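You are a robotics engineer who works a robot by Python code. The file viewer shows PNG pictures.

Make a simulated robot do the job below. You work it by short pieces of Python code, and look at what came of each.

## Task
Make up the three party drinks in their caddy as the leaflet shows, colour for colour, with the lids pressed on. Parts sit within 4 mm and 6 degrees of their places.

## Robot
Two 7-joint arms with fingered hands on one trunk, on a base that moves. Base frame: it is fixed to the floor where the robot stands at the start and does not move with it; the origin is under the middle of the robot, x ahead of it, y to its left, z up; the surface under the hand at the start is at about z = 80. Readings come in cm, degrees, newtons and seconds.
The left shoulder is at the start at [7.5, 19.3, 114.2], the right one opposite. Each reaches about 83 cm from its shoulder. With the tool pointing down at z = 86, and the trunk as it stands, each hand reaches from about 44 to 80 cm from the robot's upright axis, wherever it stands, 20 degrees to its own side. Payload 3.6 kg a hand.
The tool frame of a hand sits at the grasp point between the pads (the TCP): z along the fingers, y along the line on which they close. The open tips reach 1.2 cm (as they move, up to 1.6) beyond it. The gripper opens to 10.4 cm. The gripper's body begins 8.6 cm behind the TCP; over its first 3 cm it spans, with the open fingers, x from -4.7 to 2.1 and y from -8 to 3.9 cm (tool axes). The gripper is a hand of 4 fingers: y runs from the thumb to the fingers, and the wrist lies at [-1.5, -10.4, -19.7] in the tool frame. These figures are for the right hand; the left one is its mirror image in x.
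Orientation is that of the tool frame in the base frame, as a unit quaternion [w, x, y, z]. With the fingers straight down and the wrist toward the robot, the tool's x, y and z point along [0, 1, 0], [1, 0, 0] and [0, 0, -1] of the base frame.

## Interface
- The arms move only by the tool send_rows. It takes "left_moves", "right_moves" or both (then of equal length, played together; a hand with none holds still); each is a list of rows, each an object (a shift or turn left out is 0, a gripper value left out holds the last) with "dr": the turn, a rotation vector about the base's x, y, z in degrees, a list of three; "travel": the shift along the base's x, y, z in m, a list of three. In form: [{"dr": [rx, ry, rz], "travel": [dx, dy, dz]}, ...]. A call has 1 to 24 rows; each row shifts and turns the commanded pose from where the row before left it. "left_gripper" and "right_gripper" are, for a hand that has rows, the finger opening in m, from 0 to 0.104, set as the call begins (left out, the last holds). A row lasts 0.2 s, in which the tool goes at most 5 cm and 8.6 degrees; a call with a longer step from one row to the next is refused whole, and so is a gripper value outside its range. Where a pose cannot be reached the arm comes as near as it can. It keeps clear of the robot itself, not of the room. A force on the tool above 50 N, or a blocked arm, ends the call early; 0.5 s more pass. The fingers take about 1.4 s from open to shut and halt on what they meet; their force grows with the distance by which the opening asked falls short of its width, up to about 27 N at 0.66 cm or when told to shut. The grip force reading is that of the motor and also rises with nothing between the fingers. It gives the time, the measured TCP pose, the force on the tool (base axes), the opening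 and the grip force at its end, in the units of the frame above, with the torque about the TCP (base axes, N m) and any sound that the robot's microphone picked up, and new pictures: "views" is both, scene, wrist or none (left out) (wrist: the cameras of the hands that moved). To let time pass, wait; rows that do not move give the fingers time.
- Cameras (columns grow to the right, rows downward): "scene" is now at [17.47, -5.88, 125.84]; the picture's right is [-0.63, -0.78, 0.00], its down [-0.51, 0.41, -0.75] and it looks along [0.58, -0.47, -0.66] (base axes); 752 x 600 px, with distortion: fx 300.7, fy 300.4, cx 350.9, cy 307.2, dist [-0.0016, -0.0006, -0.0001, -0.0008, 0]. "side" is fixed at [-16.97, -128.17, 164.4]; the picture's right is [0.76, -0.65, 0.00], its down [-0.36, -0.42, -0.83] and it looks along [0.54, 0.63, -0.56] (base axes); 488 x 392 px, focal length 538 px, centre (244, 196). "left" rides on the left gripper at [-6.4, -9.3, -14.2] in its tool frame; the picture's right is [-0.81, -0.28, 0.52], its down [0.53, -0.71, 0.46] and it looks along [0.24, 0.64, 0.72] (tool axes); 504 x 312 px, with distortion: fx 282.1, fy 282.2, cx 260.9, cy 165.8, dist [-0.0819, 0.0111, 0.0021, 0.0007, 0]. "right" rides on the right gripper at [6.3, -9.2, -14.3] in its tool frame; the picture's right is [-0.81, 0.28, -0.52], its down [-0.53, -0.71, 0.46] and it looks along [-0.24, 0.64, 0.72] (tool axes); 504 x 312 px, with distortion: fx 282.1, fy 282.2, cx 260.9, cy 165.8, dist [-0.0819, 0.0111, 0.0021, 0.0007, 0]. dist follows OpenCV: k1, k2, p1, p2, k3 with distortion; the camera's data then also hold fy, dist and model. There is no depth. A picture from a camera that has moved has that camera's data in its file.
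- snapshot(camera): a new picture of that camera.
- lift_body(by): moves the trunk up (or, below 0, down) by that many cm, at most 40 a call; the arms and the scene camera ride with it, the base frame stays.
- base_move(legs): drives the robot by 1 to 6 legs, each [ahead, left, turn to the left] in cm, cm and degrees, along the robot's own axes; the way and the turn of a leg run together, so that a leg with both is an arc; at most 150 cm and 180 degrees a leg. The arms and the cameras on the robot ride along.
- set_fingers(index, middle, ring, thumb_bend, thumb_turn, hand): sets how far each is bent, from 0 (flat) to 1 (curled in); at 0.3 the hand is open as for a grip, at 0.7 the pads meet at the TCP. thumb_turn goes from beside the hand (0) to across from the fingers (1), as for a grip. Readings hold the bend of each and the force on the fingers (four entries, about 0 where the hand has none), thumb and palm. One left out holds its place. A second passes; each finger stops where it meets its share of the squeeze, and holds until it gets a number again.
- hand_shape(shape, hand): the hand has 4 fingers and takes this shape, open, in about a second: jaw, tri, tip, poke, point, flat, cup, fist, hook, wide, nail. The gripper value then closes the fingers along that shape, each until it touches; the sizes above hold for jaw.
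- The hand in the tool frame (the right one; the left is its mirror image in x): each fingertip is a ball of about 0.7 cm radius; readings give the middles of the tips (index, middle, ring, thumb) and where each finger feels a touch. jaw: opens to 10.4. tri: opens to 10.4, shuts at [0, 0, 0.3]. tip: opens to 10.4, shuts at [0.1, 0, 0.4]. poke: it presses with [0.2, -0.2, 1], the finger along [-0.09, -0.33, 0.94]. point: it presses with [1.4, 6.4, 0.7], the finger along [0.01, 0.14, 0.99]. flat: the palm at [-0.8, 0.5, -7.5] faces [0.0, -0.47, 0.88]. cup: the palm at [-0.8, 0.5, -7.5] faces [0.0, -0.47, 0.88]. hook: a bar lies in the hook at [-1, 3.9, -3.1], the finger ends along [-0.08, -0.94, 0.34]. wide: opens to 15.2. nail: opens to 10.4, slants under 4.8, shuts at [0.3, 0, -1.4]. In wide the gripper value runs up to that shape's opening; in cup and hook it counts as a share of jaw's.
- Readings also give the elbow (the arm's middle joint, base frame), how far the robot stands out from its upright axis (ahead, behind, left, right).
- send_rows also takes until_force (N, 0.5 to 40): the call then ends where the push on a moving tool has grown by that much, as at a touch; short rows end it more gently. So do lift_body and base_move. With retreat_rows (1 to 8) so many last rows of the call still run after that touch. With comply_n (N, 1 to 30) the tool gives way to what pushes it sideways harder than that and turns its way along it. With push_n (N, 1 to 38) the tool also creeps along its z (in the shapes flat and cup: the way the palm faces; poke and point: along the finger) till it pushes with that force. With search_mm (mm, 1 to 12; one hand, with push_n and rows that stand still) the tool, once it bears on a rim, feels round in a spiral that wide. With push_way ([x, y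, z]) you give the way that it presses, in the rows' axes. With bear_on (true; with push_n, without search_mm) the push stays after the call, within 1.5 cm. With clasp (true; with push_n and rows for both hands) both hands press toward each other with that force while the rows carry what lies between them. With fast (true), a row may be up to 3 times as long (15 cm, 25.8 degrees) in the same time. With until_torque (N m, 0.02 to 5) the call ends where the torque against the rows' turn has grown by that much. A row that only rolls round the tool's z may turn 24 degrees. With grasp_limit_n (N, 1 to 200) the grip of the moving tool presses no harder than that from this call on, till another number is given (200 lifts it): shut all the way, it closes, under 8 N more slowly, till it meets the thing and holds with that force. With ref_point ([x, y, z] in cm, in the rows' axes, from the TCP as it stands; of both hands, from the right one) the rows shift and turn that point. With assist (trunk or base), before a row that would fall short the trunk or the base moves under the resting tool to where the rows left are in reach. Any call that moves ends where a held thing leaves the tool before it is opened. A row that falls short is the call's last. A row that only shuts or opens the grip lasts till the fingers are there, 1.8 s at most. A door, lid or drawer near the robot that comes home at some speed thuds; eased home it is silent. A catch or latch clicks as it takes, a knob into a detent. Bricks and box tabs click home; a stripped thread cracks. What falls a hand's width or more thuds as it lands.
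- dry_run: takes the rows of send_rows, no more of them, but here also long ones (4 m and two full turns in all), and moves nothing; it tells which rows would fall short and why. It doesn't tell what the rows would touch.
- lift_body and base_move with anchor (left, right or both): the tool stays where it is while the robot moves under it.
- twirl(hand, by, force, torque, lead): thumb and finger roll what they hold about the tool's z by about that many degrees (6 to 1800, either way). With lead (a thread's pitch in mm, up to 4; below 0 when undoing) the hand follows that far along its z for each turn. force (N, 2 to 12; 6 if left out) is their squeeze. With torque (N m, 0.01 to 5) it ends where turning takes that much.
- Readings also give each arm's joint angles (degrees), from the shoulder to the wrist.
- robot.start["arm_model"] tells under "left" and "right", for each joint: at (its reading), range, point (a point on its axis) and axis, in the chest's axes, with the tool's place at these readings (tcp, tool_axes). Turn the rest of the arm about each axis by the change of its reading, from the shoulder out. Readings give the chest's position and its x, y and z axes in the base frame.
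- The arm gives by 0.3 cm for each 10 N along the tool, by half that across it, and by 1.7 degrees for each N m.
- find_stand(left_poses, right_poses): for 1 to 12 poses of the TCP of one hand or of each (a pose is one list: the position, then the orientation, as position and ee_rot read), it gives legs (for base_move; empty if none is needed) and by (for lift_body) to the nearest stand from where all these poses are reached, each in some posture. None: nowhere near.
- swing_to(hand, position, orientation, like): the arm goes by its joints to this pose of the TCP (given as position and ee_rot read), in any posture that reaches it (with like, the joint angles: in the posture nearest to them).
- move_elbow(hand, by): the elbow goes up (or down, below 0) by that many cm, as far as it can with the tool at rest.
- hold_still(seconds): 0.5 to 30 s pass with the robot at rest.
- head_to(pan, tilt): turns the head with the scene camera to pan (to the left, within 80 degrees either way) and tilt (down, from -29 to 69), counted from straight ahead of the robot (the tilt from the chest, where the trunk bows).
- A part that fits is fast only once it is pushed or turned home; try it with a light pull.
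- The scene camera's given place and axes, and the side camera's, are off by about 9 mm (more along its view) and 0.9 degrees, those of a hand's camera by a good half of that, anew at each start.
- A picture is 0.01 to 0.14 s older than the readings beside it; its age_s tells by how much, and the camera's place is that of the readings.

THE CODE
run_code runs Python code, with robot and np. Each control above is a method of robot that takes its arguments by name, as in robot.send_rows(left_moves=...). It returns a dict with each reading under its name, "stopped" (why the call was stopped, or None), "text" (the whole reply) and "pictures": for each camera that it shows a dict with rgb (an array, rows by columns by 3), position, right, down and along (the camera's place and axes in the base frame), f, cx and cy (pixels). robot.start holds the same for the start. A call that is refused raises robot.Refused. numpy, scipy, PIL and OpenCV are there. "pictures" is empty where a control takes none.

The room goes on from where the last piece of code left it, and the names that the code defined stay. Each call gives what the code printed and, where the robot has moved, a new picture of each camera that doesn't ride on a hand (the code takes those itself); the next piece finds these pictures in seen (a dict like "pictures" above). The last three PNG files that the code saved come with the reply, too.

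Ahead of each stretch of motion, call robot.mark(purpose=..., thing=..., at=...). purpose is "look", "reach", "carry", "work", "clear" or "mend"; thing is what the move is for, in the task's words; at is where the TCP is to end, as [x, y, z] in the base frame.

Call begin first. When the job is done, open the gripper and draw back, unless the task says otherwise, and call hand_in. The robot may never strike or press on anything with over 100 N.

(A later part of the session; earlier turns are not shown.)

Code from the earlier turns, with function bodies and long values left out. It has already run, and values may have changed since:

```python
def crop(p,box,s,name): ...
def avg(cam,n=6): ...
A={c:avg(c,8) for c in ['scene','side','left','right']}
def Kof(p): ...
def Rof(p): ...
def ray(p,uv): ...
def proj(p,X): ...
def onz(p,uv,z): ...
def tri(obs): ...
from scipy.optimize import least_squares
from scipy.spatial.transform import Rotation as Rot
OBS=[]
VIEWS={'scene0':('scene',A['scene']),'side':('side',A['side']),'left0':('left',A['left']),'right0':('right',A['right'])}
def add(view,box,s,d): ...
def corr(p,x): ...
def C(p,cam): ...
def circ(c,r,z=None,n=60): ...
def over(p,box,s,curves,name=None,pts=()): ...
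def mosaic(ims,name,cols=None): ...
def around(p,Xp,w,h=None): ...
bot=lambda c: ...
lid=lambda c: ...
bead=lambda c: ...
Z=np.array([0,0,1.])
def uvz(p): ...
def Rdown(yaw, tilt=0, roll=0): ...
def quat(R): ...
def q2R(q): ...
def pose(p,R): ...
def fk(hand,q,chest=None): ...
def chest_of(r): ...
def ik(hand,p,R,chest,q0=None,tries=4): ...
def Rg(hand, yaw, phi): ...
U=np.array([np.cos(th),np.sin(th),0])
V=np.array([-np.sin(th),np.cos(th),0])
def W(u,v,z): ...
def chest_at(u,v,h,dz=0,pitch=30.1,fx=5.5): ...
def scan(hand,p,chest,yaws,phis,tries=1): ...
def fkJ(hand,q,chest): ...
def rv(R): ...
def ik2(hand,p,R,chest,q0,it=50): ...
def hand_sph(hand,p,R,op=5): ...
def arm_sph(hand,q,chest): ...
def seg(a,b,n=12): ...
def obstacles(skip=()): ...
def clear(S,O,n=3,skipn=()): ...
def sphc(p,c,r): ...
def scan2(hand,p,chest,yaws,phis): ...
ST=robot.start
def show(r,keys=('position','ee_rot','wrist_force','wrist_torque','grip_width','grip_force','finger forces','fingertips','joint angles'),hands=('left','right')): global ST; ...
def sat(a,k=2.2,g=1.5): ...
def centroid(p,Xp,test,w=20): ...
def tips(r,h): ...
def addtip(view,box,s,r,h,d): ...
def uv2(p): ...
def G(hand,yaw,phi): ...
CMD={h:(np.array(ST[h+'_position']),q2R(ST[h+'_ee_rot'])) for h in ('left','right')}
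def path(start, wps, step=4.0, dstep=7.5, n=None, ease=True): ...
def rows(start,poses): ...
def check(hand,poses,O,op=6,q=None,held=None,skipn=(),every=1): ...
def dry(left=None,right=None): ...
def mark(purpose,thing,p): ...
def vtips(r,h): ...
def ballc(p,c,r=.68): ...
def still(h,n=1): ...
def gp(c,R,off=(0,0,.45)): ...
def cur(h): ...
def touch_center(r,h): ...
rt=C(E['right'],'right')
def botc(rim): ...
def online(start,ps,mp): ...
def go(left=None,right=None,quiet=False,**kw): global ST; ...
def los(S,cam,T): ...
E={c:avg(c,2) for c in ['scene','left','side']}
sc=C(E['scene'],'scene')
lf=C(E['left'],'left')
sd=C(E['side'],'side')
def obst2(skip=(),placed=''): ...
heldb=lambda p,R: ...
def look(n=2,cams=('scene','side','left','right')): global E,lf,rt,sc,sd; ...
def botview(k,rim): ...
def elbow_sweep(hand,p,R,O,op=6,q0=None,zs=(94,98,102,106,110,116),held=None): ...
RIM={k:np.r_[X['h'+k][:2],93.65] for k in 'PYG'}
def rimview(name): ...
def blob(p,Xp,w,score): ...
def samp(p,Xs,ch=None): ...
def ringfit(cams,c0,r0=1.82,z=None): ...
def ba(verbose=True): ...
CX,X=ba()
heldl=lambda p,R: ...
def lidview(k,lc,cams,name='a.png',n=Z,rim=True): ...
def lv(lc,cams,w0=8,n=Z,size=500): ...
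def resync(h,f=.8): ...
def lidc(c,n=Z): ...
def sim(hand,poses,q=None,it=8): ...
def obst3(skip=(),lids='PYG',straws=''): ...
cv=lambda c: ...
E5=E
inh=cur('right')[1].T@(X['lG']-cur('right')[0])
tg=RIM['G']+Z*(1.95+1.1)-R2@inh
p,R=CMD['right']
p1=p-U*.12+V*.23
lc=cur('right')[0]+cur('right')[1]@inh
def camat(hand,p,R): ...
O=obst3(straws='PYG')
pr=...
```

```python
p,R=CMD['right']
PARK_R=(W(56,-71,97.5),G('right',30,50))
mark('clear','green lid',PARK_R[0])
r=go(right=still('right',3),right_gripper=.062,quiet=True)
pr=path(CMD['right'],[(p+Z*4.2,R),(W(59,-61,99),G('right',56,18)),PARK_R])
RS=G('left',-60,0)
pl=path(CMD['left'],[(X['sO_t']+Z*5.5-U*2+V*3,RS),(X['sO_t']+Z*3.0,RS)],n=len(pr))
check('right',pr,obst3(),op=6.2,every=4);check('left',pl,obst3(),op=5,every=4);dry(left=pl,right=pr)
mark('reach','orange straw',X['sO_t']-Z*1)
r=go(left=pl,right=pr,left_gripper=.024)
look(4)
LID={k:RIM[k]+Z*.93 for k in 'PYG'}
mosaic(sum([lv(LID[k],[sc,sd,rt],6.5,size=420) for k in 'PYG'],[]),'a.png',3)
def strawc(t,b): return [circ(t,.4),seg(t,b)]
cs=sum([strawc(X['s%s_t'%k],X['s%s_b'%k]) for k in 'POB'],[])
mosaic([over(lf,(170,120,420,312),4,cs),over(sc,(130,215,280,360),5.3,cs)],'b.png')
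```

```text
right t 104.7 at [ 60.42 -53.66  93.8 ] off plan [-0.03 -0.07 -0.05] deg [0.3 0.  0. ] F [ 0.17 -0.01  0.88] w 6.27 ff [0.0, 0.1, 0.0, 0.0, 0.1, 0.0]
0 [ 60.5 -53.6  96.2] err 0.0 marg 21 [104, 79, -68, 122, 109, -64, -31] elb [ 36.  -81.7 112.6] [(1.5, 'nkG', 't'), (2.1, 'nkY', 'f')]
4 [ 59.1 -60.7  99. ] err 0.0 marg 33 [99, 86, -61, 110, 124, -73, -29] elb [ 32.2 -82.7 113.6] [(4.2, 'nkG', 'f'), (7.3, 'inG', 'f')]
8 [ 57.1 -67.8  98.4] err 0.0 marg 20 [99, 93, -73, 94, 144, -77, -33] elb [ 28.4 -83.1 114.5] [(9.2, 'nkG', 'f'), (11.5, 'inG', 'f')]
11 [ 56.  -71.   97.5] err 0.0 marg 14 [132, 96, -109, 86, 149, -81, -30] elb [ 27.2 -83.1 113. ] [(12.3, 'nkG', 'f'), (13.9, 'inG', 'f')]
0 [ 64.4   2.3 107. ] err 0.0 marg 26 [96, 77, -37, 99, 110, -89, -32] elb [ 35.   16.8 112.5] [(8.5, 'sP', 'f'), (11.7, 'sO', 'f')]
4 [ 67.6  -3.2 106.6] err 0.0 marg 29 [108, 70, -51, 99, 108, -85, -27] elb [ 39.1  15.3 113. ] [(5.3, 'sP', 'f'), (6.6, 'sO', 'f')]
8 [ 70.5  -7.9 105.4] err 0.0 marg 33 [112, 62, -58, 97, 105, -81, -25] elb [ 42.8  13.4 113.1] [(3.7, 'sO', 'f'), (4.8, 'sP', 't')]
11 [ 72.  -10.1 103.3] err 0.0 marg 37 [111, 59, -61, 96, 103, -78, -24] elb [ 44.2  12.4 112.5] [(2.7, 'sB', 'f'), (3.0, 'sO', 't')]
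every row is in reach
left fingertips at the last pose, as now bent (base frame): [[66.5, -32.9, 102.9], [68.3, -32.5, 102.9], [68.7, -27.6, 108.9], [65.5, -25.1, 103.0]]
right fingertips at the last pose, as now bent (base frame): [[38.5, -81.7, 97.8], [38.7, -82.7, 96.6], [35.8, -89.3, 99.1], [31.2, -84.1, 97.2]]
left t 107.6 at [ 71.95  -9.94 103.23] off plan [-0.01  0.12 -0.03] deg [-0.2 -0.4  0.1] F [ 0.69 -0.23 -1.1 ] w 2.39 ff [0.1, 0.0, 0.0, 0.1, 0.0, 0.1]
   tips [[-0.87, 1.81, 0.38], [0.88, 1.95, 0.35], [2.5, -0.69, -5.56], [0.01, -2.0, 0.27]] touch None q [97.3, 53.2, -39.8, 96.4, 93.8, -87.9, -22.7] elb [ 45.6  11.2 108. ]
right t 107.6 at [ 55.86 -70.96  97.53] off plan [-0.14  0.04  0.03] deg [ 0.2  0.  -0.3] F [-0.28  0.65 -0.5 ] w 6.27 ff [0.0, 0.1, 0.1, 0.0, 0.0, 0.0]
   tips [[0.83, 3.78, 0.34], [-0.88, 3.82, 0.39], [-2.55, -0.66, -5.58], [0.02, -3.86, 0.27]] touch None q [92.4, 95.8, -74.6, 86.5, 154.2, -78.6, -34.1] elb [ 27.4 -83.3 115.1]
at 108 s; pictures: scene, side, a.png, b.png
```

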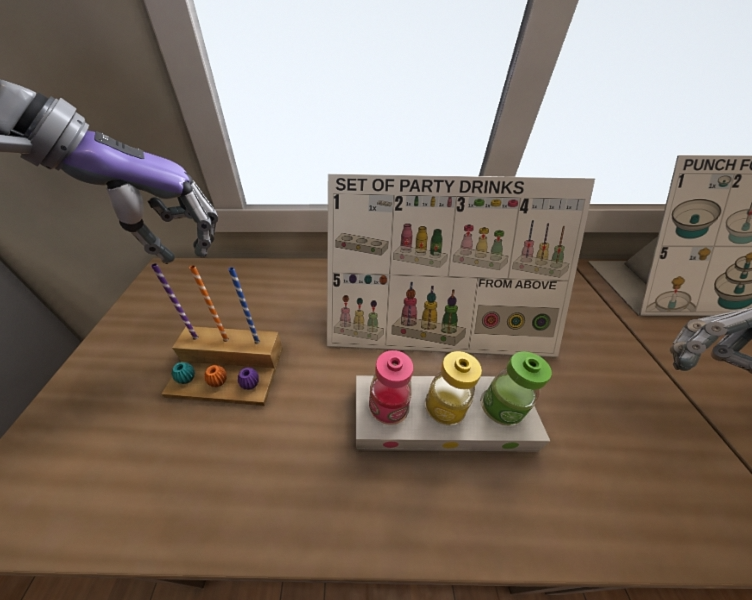

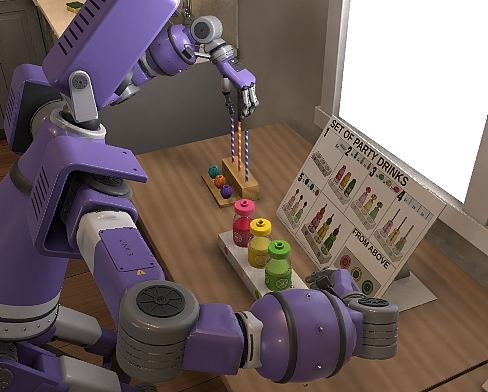

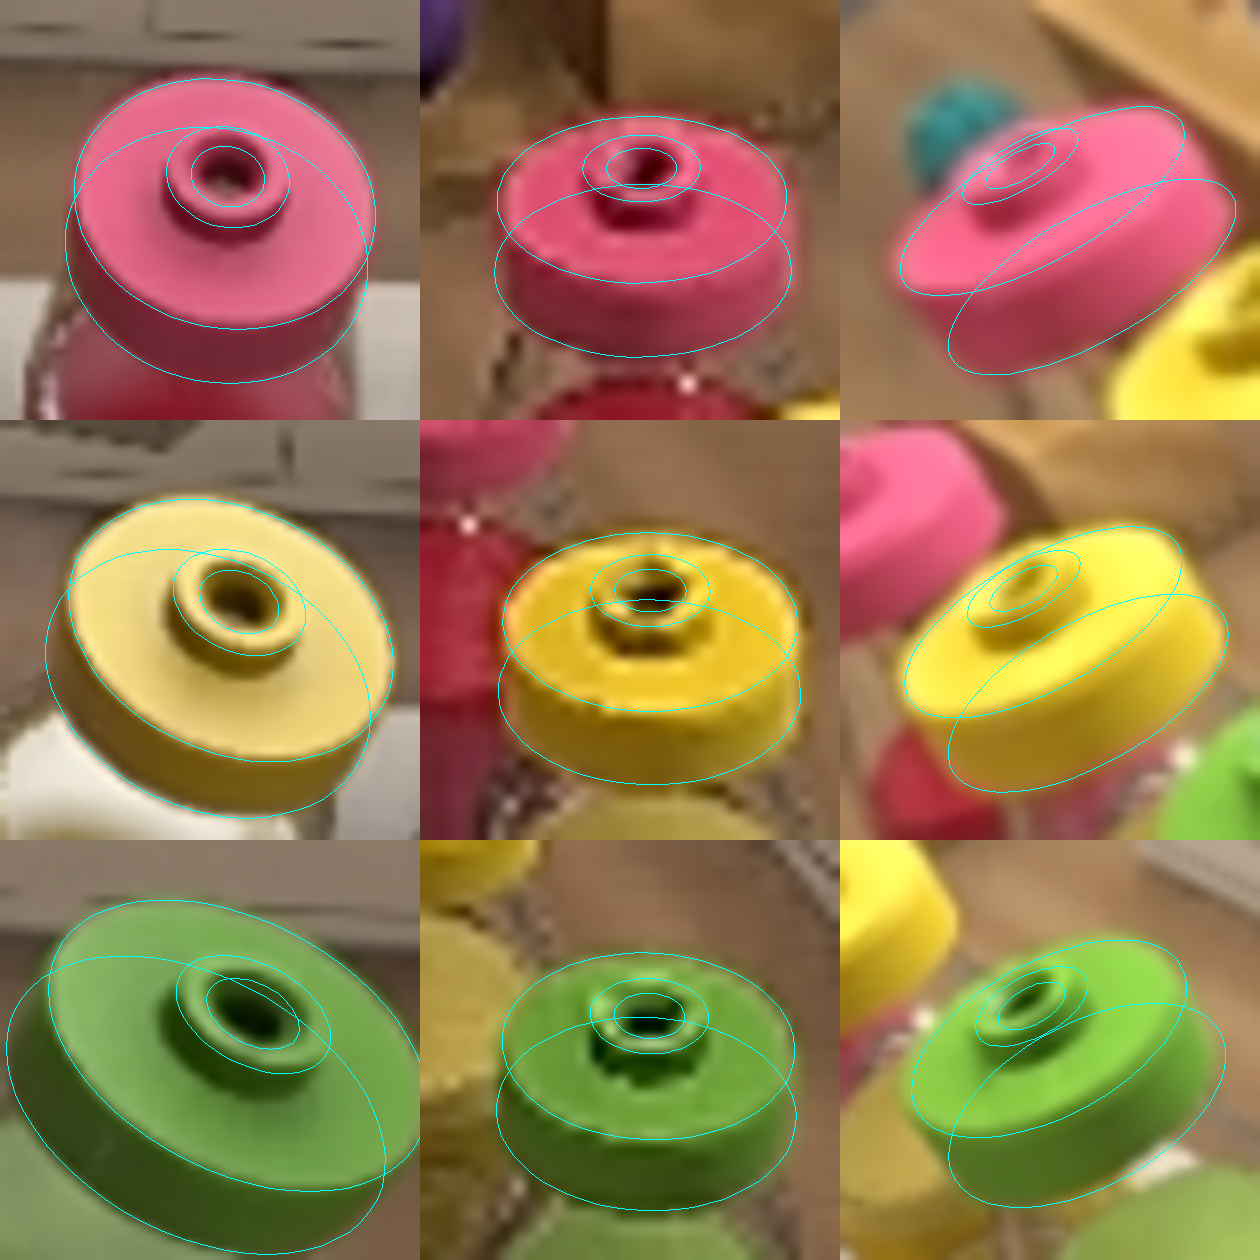

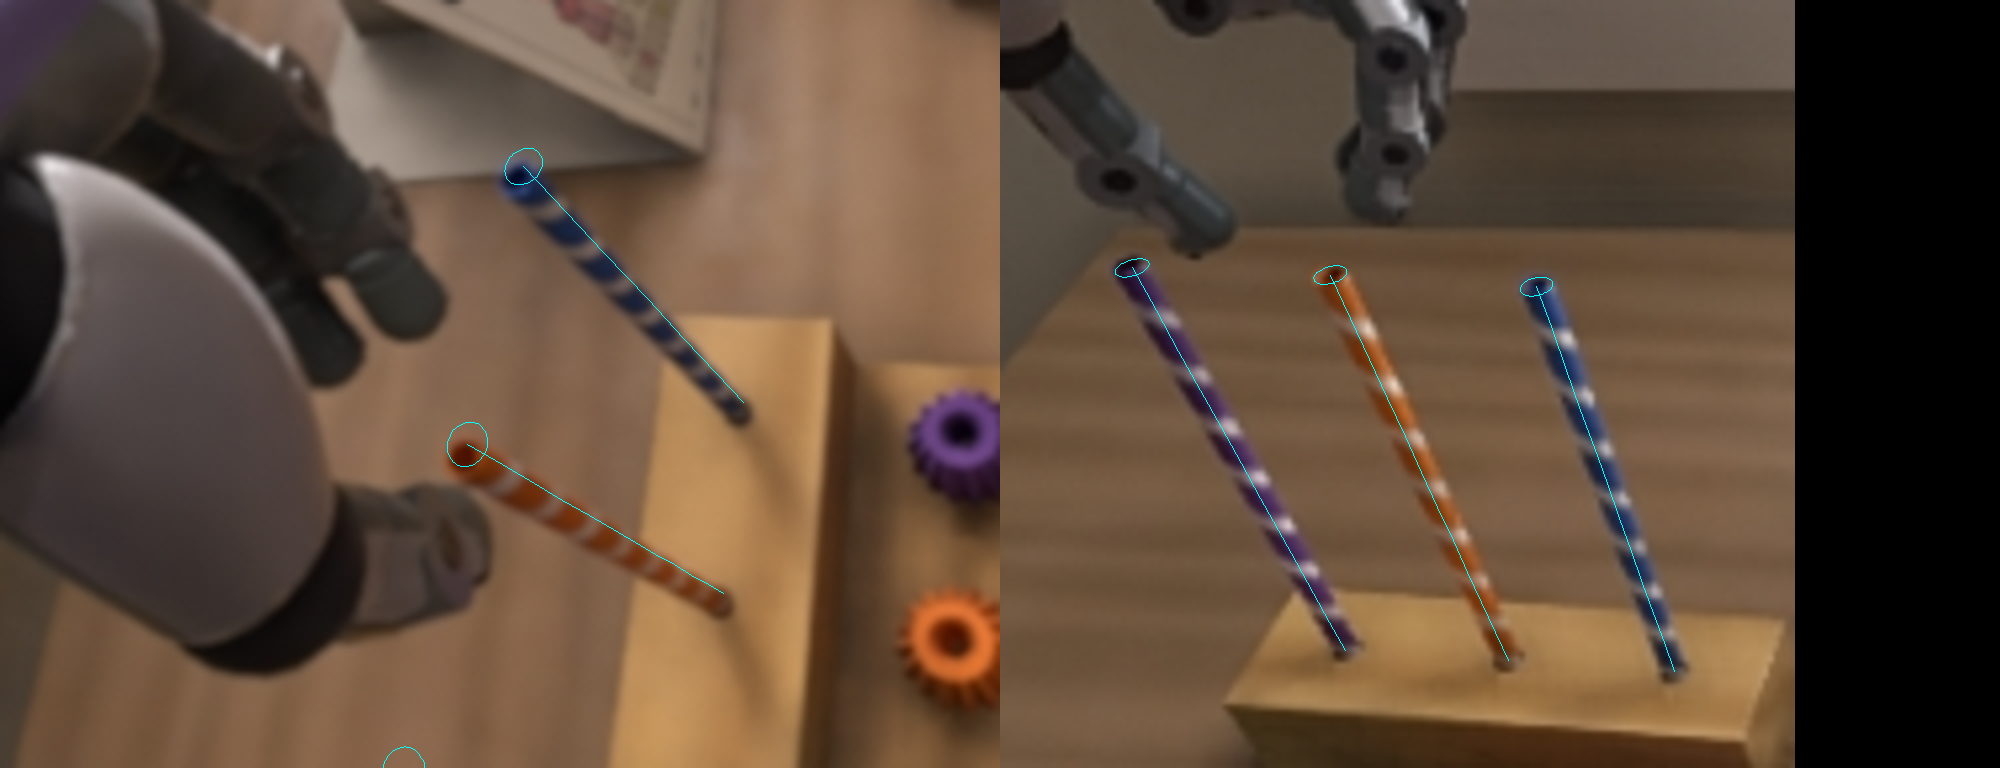

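```python
VIEWS.update({'left5':('left',E['left']),'scene5':('scene',E['scene']),'right5':('right',E5['right'])})
add('left5',(170,120),4,dict(sB_t=(519,175),sO_t=(466,455),sB_b=(738,414),sO_b=(721,604),bP=(963,429),bO=(951,637),k4=(681,317),k3=(833,320)))
add('scene5',(130,215),5.3,dict(sP_t=(131,266),sO_t=(333,274),sB_t=(539,286),k2=(224,705),k3=(748,741),k4=(785,621)))
add('right5',(0,0),2,dict(sB_t=(179,143),sB_b=(154,488),lG=(404,507),bT=(52,183),k1=(281,185),k4=(223,582),k3=(42,581)))
OBS=[o for o in OBS if not(o[0]=='left3')]
CX,X=ba()
for k in ['sP_t','sO_t','sB_t','sP_b','sO_b','sB_b','bT','bO','bP','hP','f0']: print(k,uv2(X[k]))
look(2)
for k in 'PYG': LID[k]=LID[k]
cs=sum([strawc(X['s%s_t'%k],X['s%s_b'%k]) for k in 'POB'],[])
mosaic([over(lf,(170,120,420,312),3,cs)]+lv(LID['Y'],[sc,sd],6.5,size=420),'b.png')
```

```text
scene [ 0.01 -0.27  0.69 -0.67  0.37 -0.23]
side [-0.02  0.11 -0.06  0.42  0.04 -0.56]
left [-0.54 -0.3   0.29  0.49  0.04 -0.54]
right [ 0.61 -0.06  0.04  0.07  0.04 -0.26]
tip off [ 0.    0.21 -0.12  0.25] cost 87.54063844473126
{'scene0': [0.01, -0.0, -0.03], 'left0': [-0.03, 0.07, 0.07], 'right0': [0.04, 0.01, -0.01], 'scene1': [0.02, 0.0, 0.02], 'right1': [-0.12, -0.05, -0.04], 'left1': [0.08, 0.0, -0.04], 'scene2': [-0.01, -0.0, -0.0], 'right2': [0.1, 0.0, 0.02], 'left2': [-0.06, 0.0, -0.0], 'left3': [0.0, -0.0, -0.0], 'scene3': [0.01, -0.01, 0.0], 'left4': [-0.0, -0.0, 0.0], 'scene4': [0.0, 0.0, -0.0], 'left5': [-0.0, -0.09, -0.02], 'scene5': [-0.03, 0.01, 0.0], 'right5': [-0.01, 0.03, 0.03]}
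bO [('right0', [1.5, 0.1])]
bT [('right0', [1.6, -0.4]), ('right5', [-0.4, 1.5])]
k4 [('left5', [-1.4, -0.3])]
rY [('scene0', [1.4, -0.4]), ('left0', [0.1, 1.1])]
sB_b [('left5', [0.8, -1.1])]
sP_t [ 72.54  -4.61 100.22]
sO_t [ 72.08 -10.07 100.3 ]
sB_t [ 71.66 -15.56 100.29]
sP_b [72.53 -4.53 84.77]
sO_b [ 72.1  -10.01  84.78]
sB_b [ 71.69 -15.61  84.77]
bT [66.69 -4.01 84.46]
bO [66.14 -9.61 84.41]
bP [ 65.66 -15.07  84.42]
hP [ 60.6  -37.34  83.77]
f0 [ 74.62 -27.18  80.06]
at 108 s; pictures: none, as the robot has not moved
```

```python
for k in 'PYG': LID[k]=LID[k]+U*.17;RIM[k]=RIM[k]+U*.17
def aim(h,target,f=1.0):
    # commanded point that brings the measured TCP to target
    return np.array(target)-f*(cur(h)[0]-CMD[h][0])
pg=X['sO_t']-Z*1.1+RS@[0,-.1,0]
mark('reach','orange straw',pg)
r=go(left=path(CMD['left'],[(aim('left',pg,.7),RS)],n=4),quiet=True)
r=go(left=still('left'),left_gripper=0.0,grasp_limit_n=5)
look(3,('scene','side','left'))
cs=strawc(X['sO_t'],X['sO_b'])
mosaic([over(lf,(200,150,380,312),4,cs),over(sc,(160,235,240,345),6,cs),over(sd,(215,100,275,182),8,cs)],'a.png')
```

```text
left t 108.6 at [ 71.87 -10.04  99.37] off plan [-0.17  0.02  0.15] deg [-0.2 -0.4  0.1] F [ 0.12 -0.07  0.1 ] w 2.39 ff [0.0, 0.0, 0.1, 0.0, 0.1, 0.0]
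left t 110.1 at [ 71.88 -10.04  99.39] off plan [-0.16  0.03  0.17] deg [-0.2 -0.4  0.1] F [ 0.07 -0.24  0.22] w 0.01 ff [3.1, 2.0, 0.0, 0.1, 3.4, 0.1]
   tips [[-0.95, 0.75, 0.36], [0.8, 0.48, 0.26], [2.51, -0.73, -5.81], [0.01, -0.5, 0.2]] touch [[-0.45, 0.6, 0.42], [0.33, 0.46, 0.34], None, [-0.02, 0.11, 0.19]] q [92.8, 55.3, -41.8, 98.3, 93.0, -82.4, -24.5] elb [ 44.4  11.6 107. ]
at 110 s; pictures: scene, side
```

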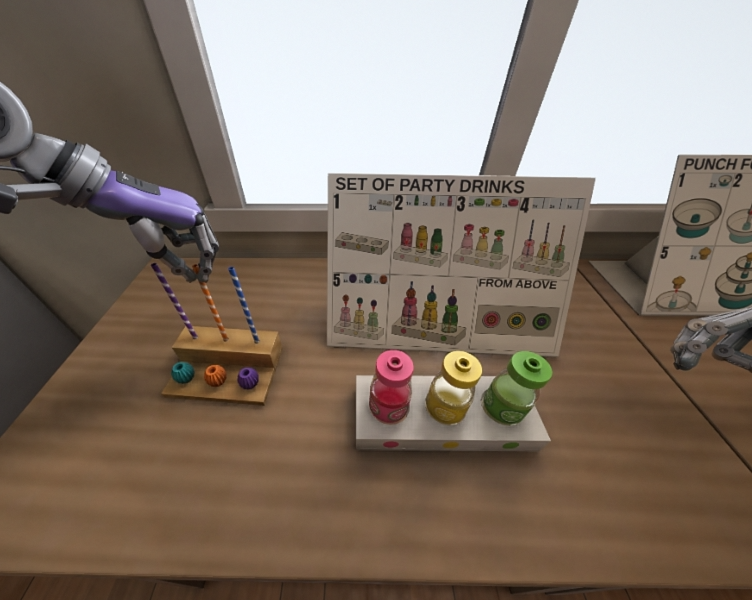

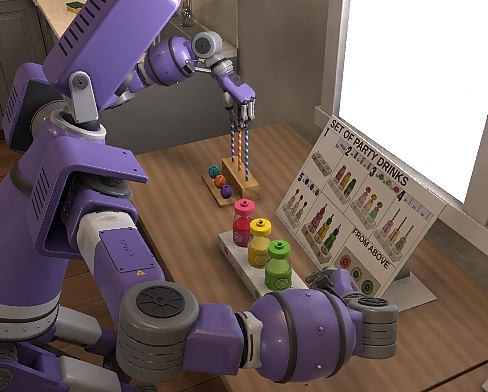

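View /workdir/runs/start0/a.png

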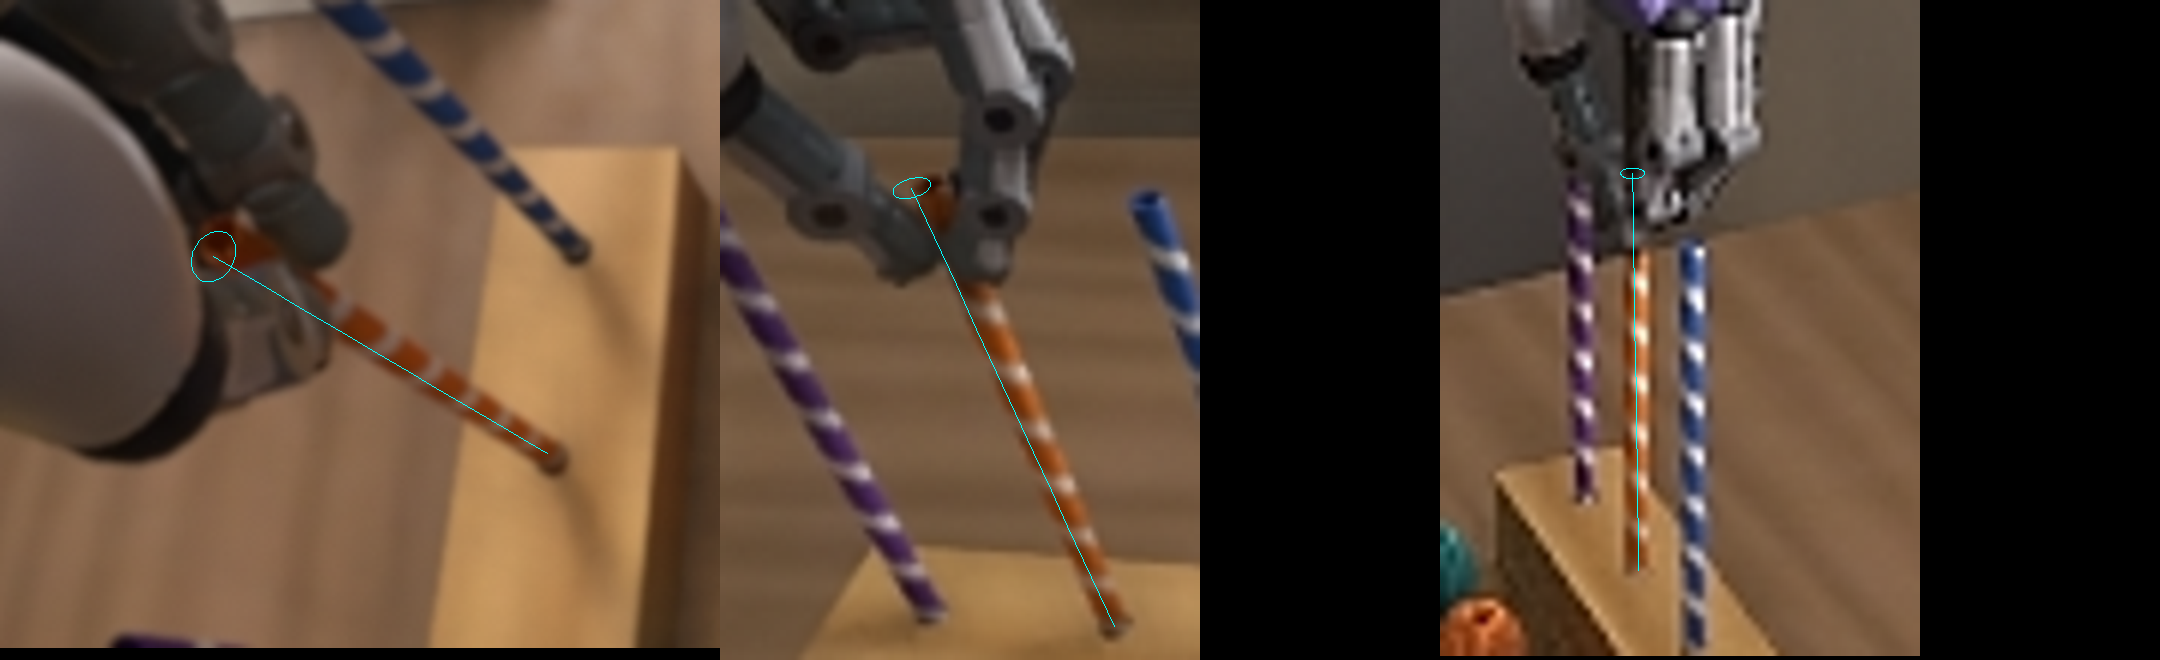

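```python
p,R=CMD['left'];p0=p+R@[0,-.35,0]
inh=np.array([-.05,.48,0]);SL=18.6
R2=G('left',-70,0)
tg=LID['G']+Z*(SL+2.0)-R2@inh
helds=lambda p,R:[(p+R@(inh+[0,0,z]),.4,'straw') for z in np.linspace(1,19.2,12)]
pl=path(CMD['left'],[(p0+Z*2,R),(p0+Z*6,R),(W(66,-15,112),G('left',-62,0)),(W(62,-30,116),G('left',-66,0)),(tg+Z*.6+V*4,R2),(tg,R2)],step=4.4)
print(len(pl));check('left',pl[2:],obst3(['sO']),op=0,held=helds,every=2);dry(left=pl)
mark('carry','orange straw',tg)
r=go(left=pl)
look(4)
def strawview(tip,top,k,name='a.png'):
    cs=[circ(tip,.4),seg(tip,top),circ(LID[k],.55),circ(LID[k],.92)];ims=[]
    for c in (sc,sd,lf,rt):
        mid=(tip+LID[k])/2+Z*.7;d=np.linalg.norm(mid-np.array(c['position']));w=int(round(8*c['f']/d));b=around(c,mid,w);ims.append(over(c,b,600/w,cs));BOX[id(c)]=(b,600/w);print(b,600/w)
    mosaic(ims,name,2)
BOX={}
p,R=cur('left');strawview(p+R@(inh+[0,0,SL]),p+R@inh,'G','s1.png')
```

```text
15
0 [ 70.1 -11.  108.5] err 0.1 marg 26 [110, 56, -49, 97, 101, -89, -19] elb [ 45.6  11.4 112.4] [(3.5, 'sB', 'straw'), (4.3, 'rack', 'straw')]
2 [ 65.3 -16.5 112.8] err 0.1 marg 28 [123, 55, -57, 107, 108, -86, -7] elb [ 45.7  11.3 116.2] [(5.6, 'sB', 'straw'), (9.2, 'rack', 'straw')]
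4 [ 63.  -24.2 115.3] err 0.1 marg 30 [130, 46, -61, 109, 107, -84, 5] elb [ 49.1   7.6 119.3] [(10.3, 'nkP', 'straw'), (11.7, 'sB', 'straw')]
6 [ 61.7 -32.5 116. ] err 0.1 marg 32 [133, 33, -63, 108, 103, -82, 14] elb [ 52.7   2.  121.2] [(3.3, 'nkP', 'straw'), (6.3, 'inP', 'straw')]
8 [ 60.9 -40.7 115.9] err 0.1 marg 34 [134, 20, -65, 102, 98, -80, 19] elb [ 55.4  -4.9 122.3] [(2.8, 'nkP', 'straw'), (3.1, 'nkY', 'straw')]
10 [ 60.5 -48.9 115.7] err 0.1 marg 28 [135, 6, -66, 91, 94, -79, 20] elb [ 56.3 -12.5 123. ] [(2.7, 'nkY', 'straw'), (3.0, 'nkG', 'straw')]
12 [ 60.5 -53.4 115.1] err 0.1 marg 21 [136, -2, -68, 84, 92, -77, 20] elb [ 56.1 -16.6 123.3] [(1.1, 'nkG', 'straw'), (4.2, 'inG', 'straw')]
every row is in reach
left fingertips at the last pose, as now bent (base frame): [[43.0, -68.6, 114.7], [44.6, -68.0, 114.8], [46.2, -66.7, 120.9], [43.8, -67.1, 114.9]]
left t 113.6 at [ 60.3  -53.45 114.86] off plan [-0.2  -0.04 -0.22] deg [-0.1 -0.3  0.2] F [ 0.97 -0.14 -0.4 ] w 0.01 ff [2.5, 2.7, 0.0, 0.0, 1.9, 0.0]
   tips [[-0.76, 0.6, 0.31], [0.9, 0.29, 0.32], [2.54, -0.47, -6.45], [0.04, 0.0, 0.23]] touch [[-0.44, 0.89, 0.03], [0.36, 0.76, -0.02], None, [0.21, 0.49, 0.16]] q [133.3, -3.1, -64.6, 84.9, 87.8, -80.7, 20.8] elb [ 56.3 -17.2 122. ]
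(511, 325, 569, 383) 10.344827586206897
(259, 218, 298, 257) 15.384615384615385
(317, 233, 381, 297) 9.375
(157, 91, 225, 159) 8.823529411764707
at 114 s; pictures: scene, side, s1.png
```

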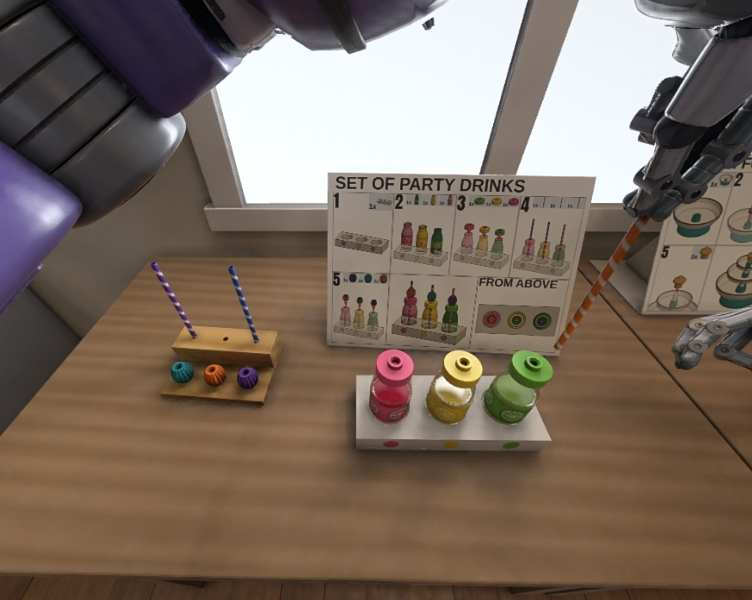

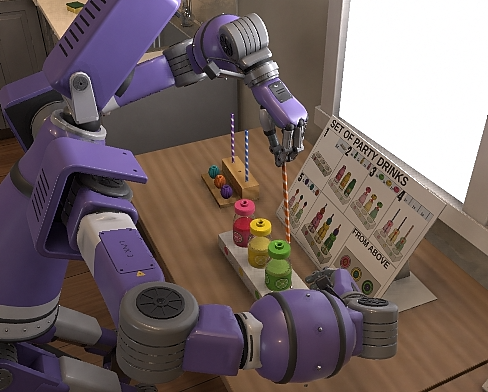

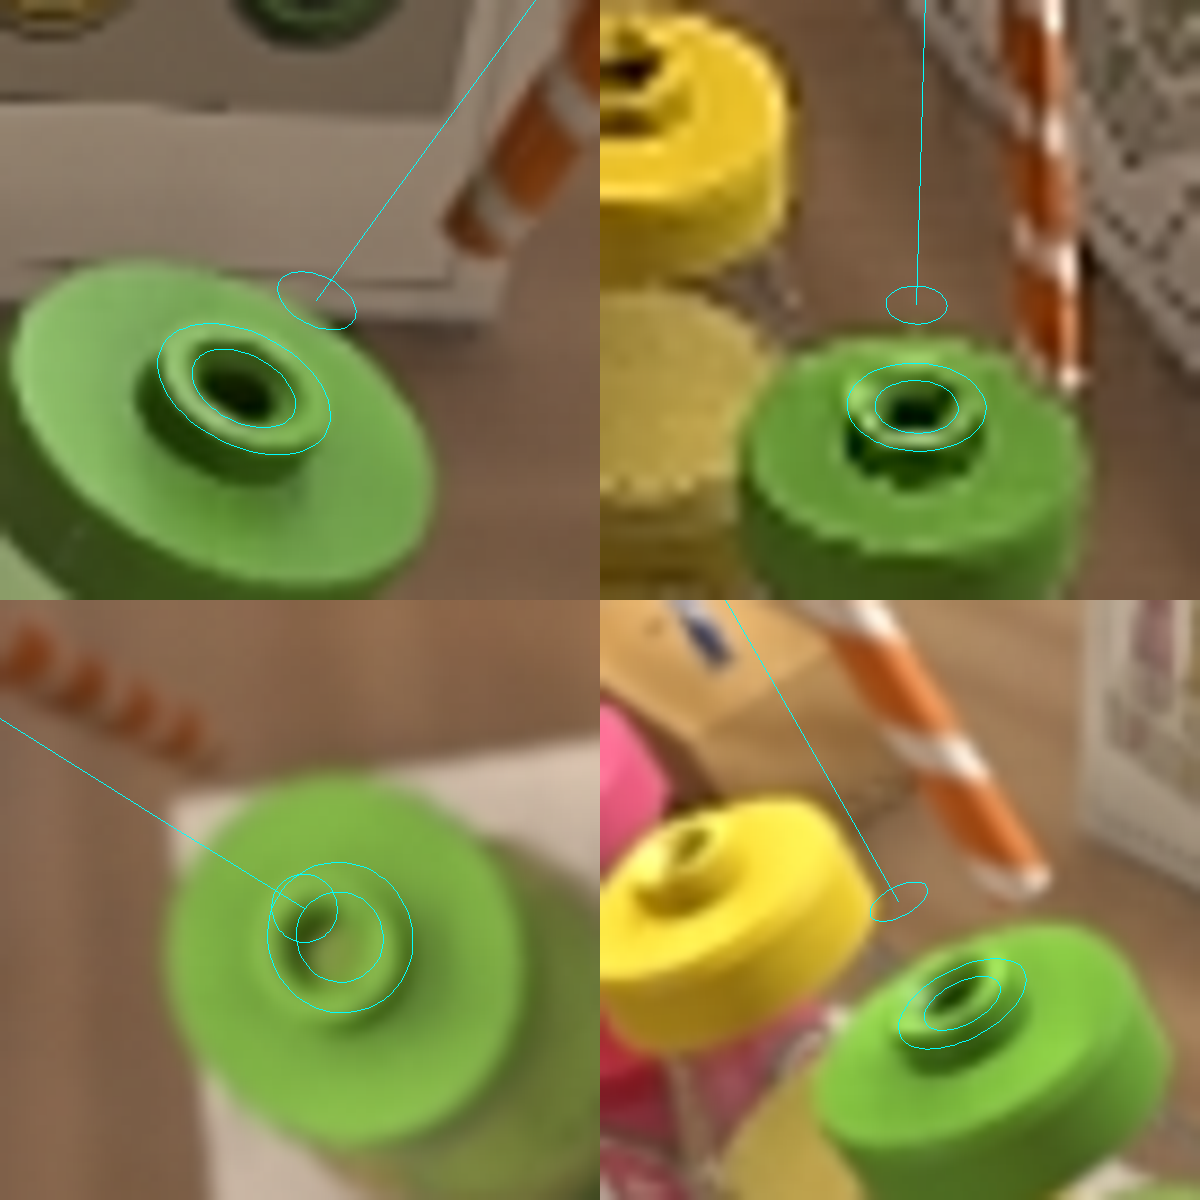

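```python
def smask(c,col):
    a=c['rgb'].astype(float)+3;r,g,b=a[...,0],a[...,1],a[...,2]
    if col=='O': m=np.clip(((r-b)/(r+b)-.42)/.2,0,1)*np.clip(((r-g)/(r+g)-.2)/.1,0,1)
    if col=='B': m=np.clip(((b-r)/(r+b)-.03)/.25,0,1)
    if col=='P': m=np.clip(((b-g)/(b+g)-.04)/.18,0,1)*np.clip(((b-r)/(r+b)+.12)/.1,0,1)
    return m
def strawfit(cams,col,a0,b0,t0=.15,t1=.95,wd=.9,it=4):
    # a0,b0: points near the top and the bottom; their heights stay fixed
    a=np.array(a0,float);b=np.array(b0,float);ms=[smask(c,col) for c in cams]
    for k in range(it):
        obs=[]
        for c,m in zip(cams,ms):
            for t in np.linspace(t0,t1,40):
                P_=a+(b-a)*t;d=P_-np.array(c['position']);n=np.cross(d,b-a);n/=np.linalg.norm(n)
                s=np.linspace(-wd,wd,31);w=np.zeros(31)
                ax_=(b-a)/np.linalg.norm(b-a)
                for dz in np.linspace(-.9,.9,7): w+=samp(c,P_+ax_*dz+np.outer(s,n),m)/7
                if w.max()>.35 and .25<w.sum()*(s[1]-s[0])<1.0:
                    w=np.clip(w-.25*w.max(),0,None);obs.append((t,n,n@P_+(w@s)/w.sum(),id(c)))
        def res(x): 
            A_=np.r_[x[:2],a[2]];B_=np.r_[x[2:],b[2]];return np.array([n@(A_+(B_-A_)*t)-v for t,n,v,i in obs])/.05
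        s=least_squares(res,np.r_[a[:2],b[:2]],loss='soft_l1');a=np.r_[s.x[:2],a[2]];b=np.r_[s.x[2:],b[2]]
    ids=np.array([o[3] for o in obs]);print('n',[(int((ids==id(c)).sum()),round(float(s.fun[ids==id(c)].mean()*.05),2) if (ids==id(c)).any() else None) for c in cams])
    return a,b
def pk(c,u,v,ox=0,oy=0): b,s=BOX[id(c)];return np.array([b[0]+(u-ox)/s-.5,b[1]+(v-oy)/s-.5])
tip,e=tri([(sc,pk(sc,478,232)),(sd,pk(sd,1050,378,600)),(rt,pk(rt,1019,882,600,600))]);print(uv2(tip),e)
hole,e=tri([(sc,pk(sc,238,388)),(sd,pk(sd,913,407,600)),(rt,pk(rt,954,993,600,600))]);print(uv2(hole),e,uv2(LID['G']))
p,R=cur('left');top=p+R@np.array([0,.85,0])
a,b=strawfit([sc,sd,rt],'O',top,tip);print(uv2(a),uv2(b),'in tool',np.round(R.T@(a-p),2),np.round(R.T@(b-p),2),'lean',np.degrees(np.arctan2(np.linalg.norm((a-b)[:2]),(a-b)[2])))
def sview(a,b,name,k=None):
    ims=[]
    for c in (sc,sd,lf,rt):
        uv=proj(c,[a,b]);lo=uv.min(0)-18;hi=uv.max(0)+22;s=min(800/(hi-lo)[1],520/(hi-lo)[0])
        d=a-np.array(c['position']);n=np.cross(d,b-a);n/=np.linalg.norm(n)
        ims.append(over(c,(int(lo[0]),int(lo[1]),int(hi[0]),int(hi[1])),s,[seg(a+n*.4,b+n*.4),seg(a-n*.4,b-n*.4),circ(b,.4)]+([circ(LID[k],.55)] if k else [])))
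    mosaic(ims,name)
sview(a,b,'s2.png','G')
```

```text
[ 61.33 -56.03  96.48] [array([0.3, 0.1]), array([-0.1, -0.8]), array([0.7, 1.1])]
[ 60.6  -53.8   94.54] [array([ 0.1, -0.1]), array([-0. , -0.4]), array([0.3, 0.7])] [ 60.61 -53.88  94.48]
n [(40, -0.0), (40, 0.01), (9, -0.04)]
[ 60.48 -54.23 114.86] [ 61.29 -55.96  96.48] in tool [-0.09  0.8  -0.  ] [-0.04  2.66 18.39] lean 5.9154386364118245
at 114 s; pictures: none, as the robot has not moved
```

View /workdir/runs/start0/s2.png

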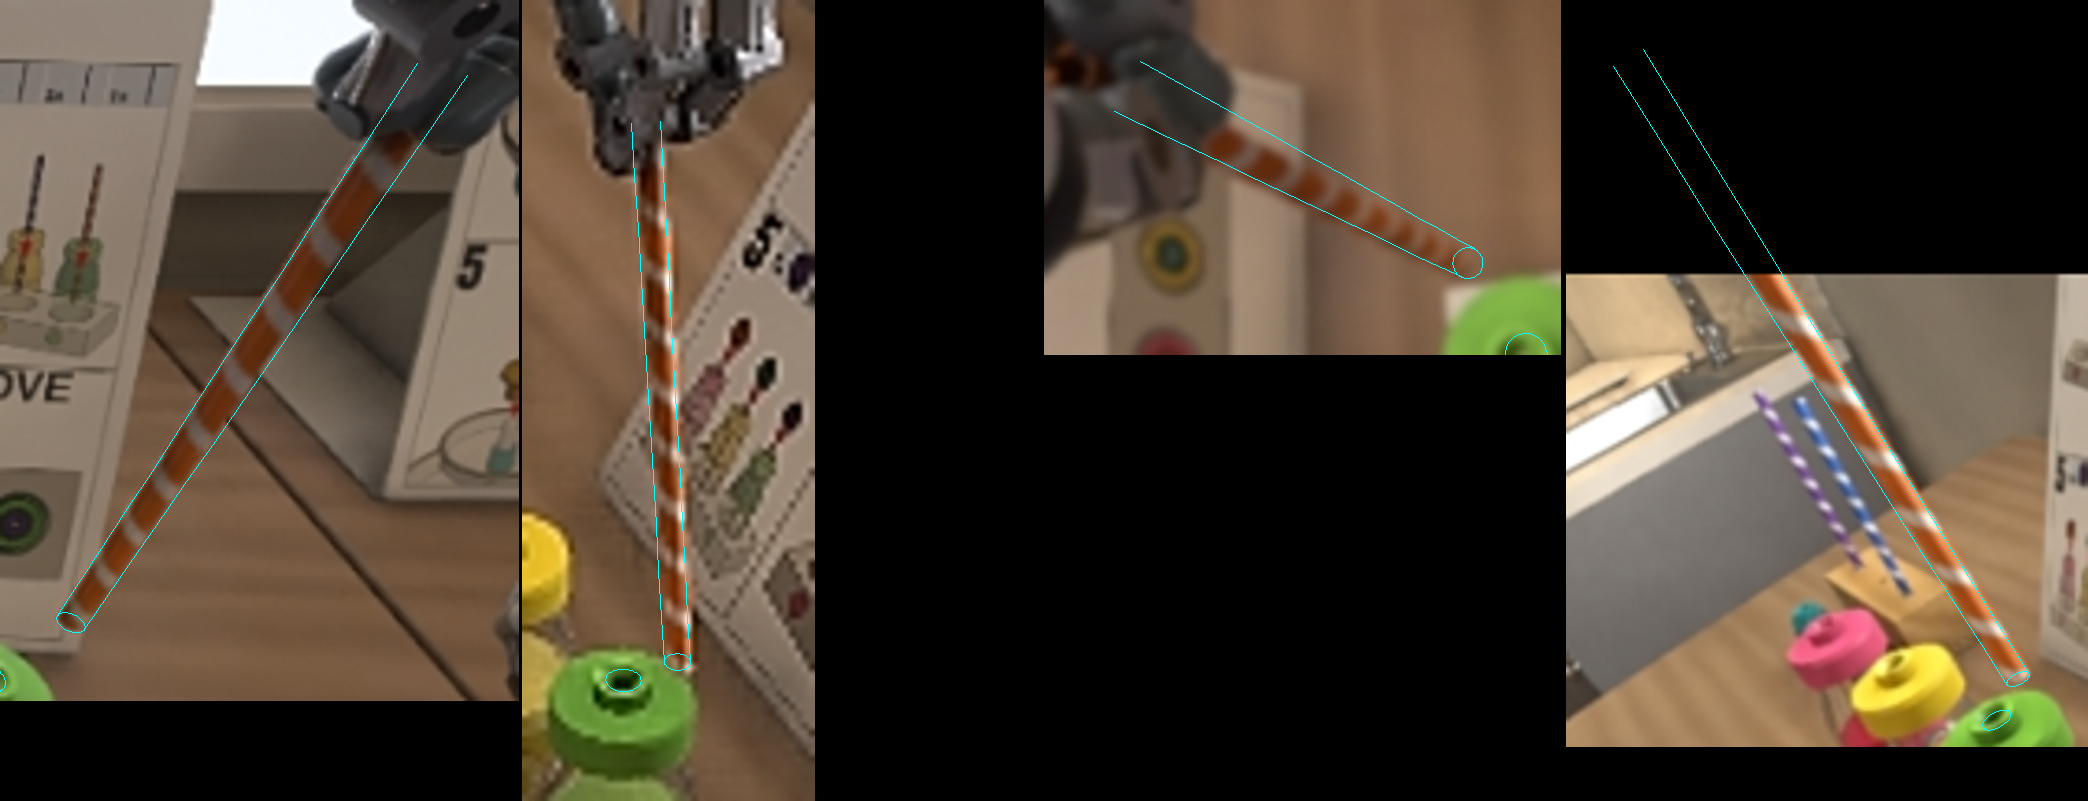

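```python
LID['G']=hole
def upright(h,a,b,target):
    p,R=cur(h);d=(b-a)/np.linalg.norm(b-a);ax=np.cross(d,-Z);M=Rot.from_rotvec(ax/max(np.linalg.norm(ax),1e-9)*np.arcsin(np.linalg.norm(ax))).as_matrix()
    pn=target-M@(b-p);return CMD[h][0]+(pn-p),M@CMD[h][1]
p,R=cur('left');ta,tb=R.T@(a-p),R.T@((b+tip)/2-p)
w=upright('left',a,(b+tip)/2,LID['G']+Z*.7)
mark('carry','orange straw',w[0])
r=go(left=path(CMD['left'],[w],n=4))
look(4)
p,R=cur('left');a,b=strawfit([sc,sd,rt],'O',p+R@ta,p+R@tb);print(uv2(a),uv2(b),'pred',uv2(p+R@tb),'hole',uv2(LID['G']))
def strawview(tip,top,k,name='a.png',w0=5):
    ims=[]
    for c in (sc,sd,lf,rt):
        n=np.cross(tip-np.array(c['position']),top-tip);n/=np.linalg.norm(n)
        cs=[circ(tip,.37),seg(tip+n*.37,top+n*.37),seg(tip-n*.37,top-n*.37),circ(LID[k],.92)]
        mid=(tip+LID[k])/2+Z*.4;d=np.linalg.norm(mid-np.array(c['position']));w=int(round(w0*c['f']/d));b=around(c,mid,w);ims.append(over(c,b,600/w,cs));BOX[id(c)]=(b,600/w)
    mosaic(ims,name,2)
strawview(b,a,'G')
```

```text
left t 114.9 at [ 60.3  -53.04 114.01] off plan [-0.31 -0.06 -0.01] deg [-0.2 -0.2  0.1] F [0.55 0.26 0.1 ] w 0.01 ff [2.5, 2.7, 0.0, 0.0, 1.8, 0.0]
   tips [[-0.76, 0.6, 0.31], [0.9, 0.29, 0.32], [2.54, -0.47, -6.45], [0.04, 0.0, 0.23]] touch [[-0.36, 0.88, -0.17], [0.41, 0.67, 0.0], None, [0.07, 0.49, 0.25]] q [138.6, -3.8, -71.6, 80.0, 96.4, -79.5, 18.1] elb [ 55.7 -17.6 124.4]
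n [(40, -0.0), (37, 0.01), (8, -0.1)]
[ 60.54 -53.85 113.93] [ 60.56 -54.12  95.45] pred [ 60.45 -53.87  95.45] hole [ 60.6  -53.8   94.54]
at 115 s; pictures: scene, side, a.png
```

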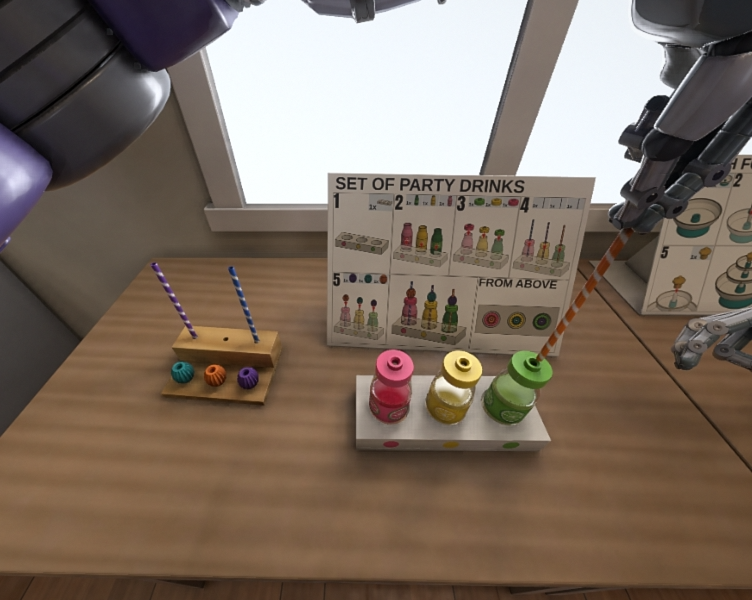

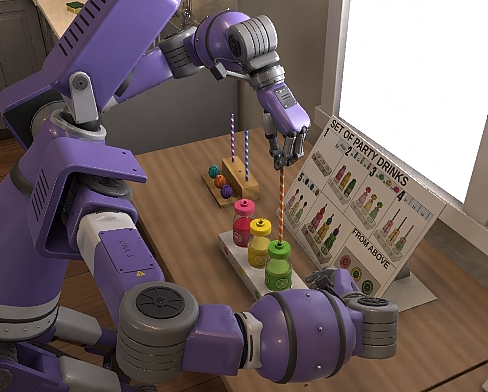

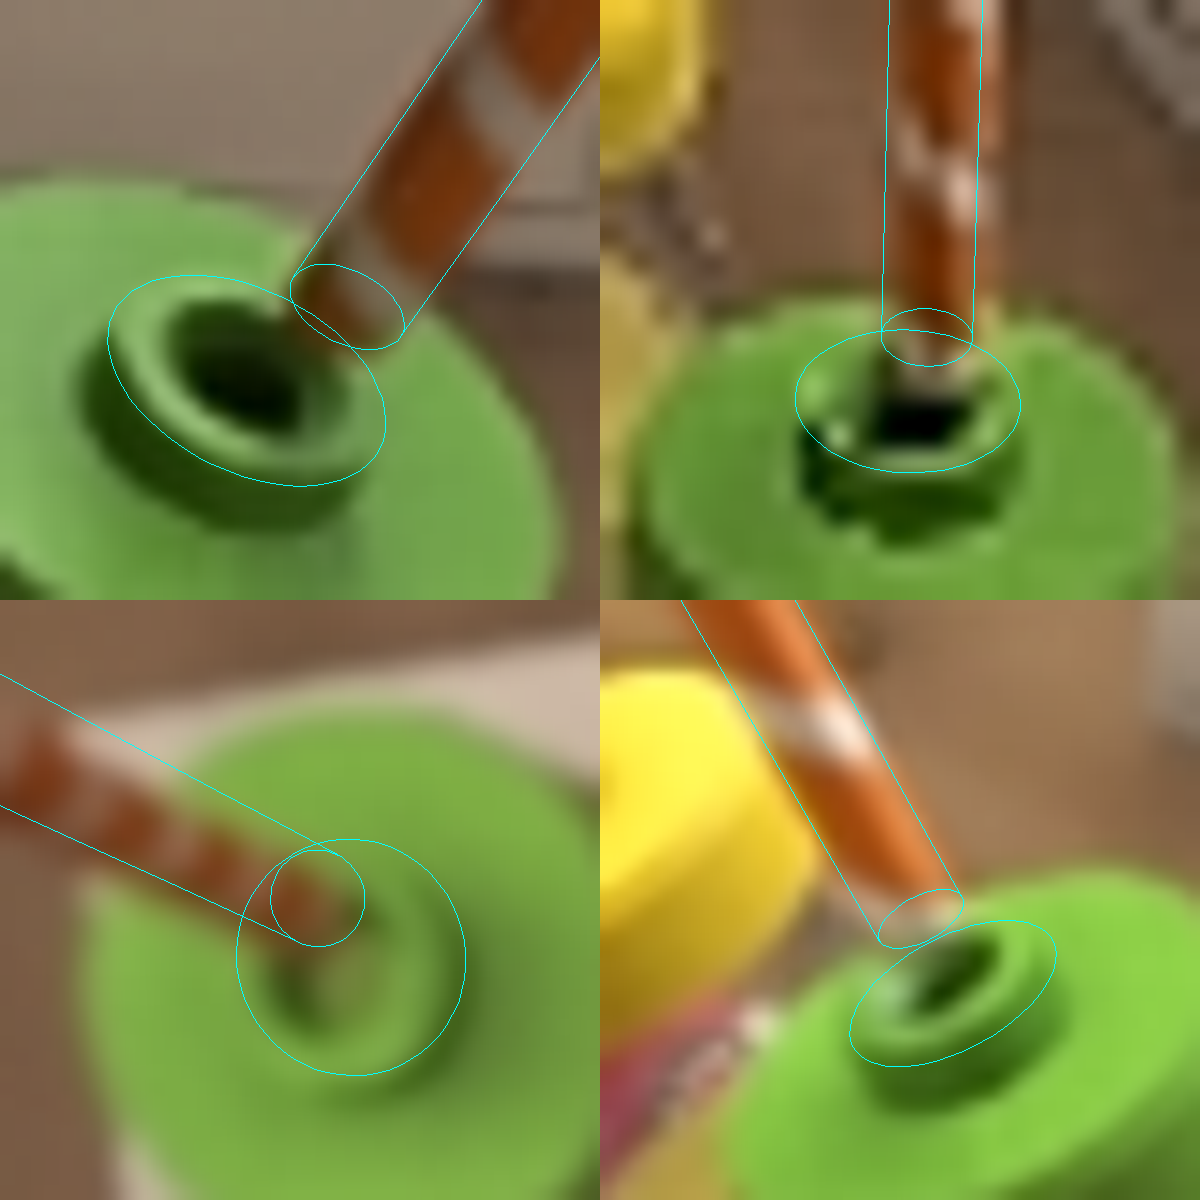

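```python
p,R=cur('left');ta,tb=R.T@(a-p),R.T@(b+U*.04-p)
w=upright('left',a,b+U*.04,LID['G']+Z*.6)
mark('carry','orange straw',w[0]-Z*13.5)
r=go(left=[w]+[(w[0]-Z*z,w[1]) for z in (.1,.4,.8,1.2,1.7,2.2,2.7,3.2)],until_force=1.5)
look(3)
p,R=cur('left');a,b=strawfit([sc,sd,rt],'O',p+R@ta,p+R@tb,t1=.75);print(uv2(a),uv2(b),'pred',uv2(p+R@tb),'hole',uv2(LID['G']))
strawview(b,a,'G',w0=8)
```

```text
left t 117.0 at [ 60.32 -52.98 110.54] off plan [-0.34 -0.05  0.01] deg [-0.1 -0.   0.1] F [0.29 0.08 0.5 ] w 0.01 ff [2.4, 2.7, 0.0, 0.0, 1.7, 0.1]
   tips [[-0.76, 0.6, 0.31], [0.9, 0.29, 0.32], [2.54, -0.47, -6.45], [0.04, 0.0, 0.23]] touch [[-0.45, 1.0, -0.12], [0.42, 0.82, 0.02], None, [0.01, 0.54, 0.21]] q [143.8, -1.5, -84.7, 83.2, 104.6, -67.9, 17.8] elb [ 54.8 -16.9 127.1]
n [(40, -0.0), (40, 0.01), (10, -0.07)]
[ 60.7  -53.8  110.45] [ 60.53 -53.83  91.96] pred [ 60.49 -53.75  91.96] hole [ 60.6  -53.8   94.54]
at 117 s; pictures: scene, side, a.png
```

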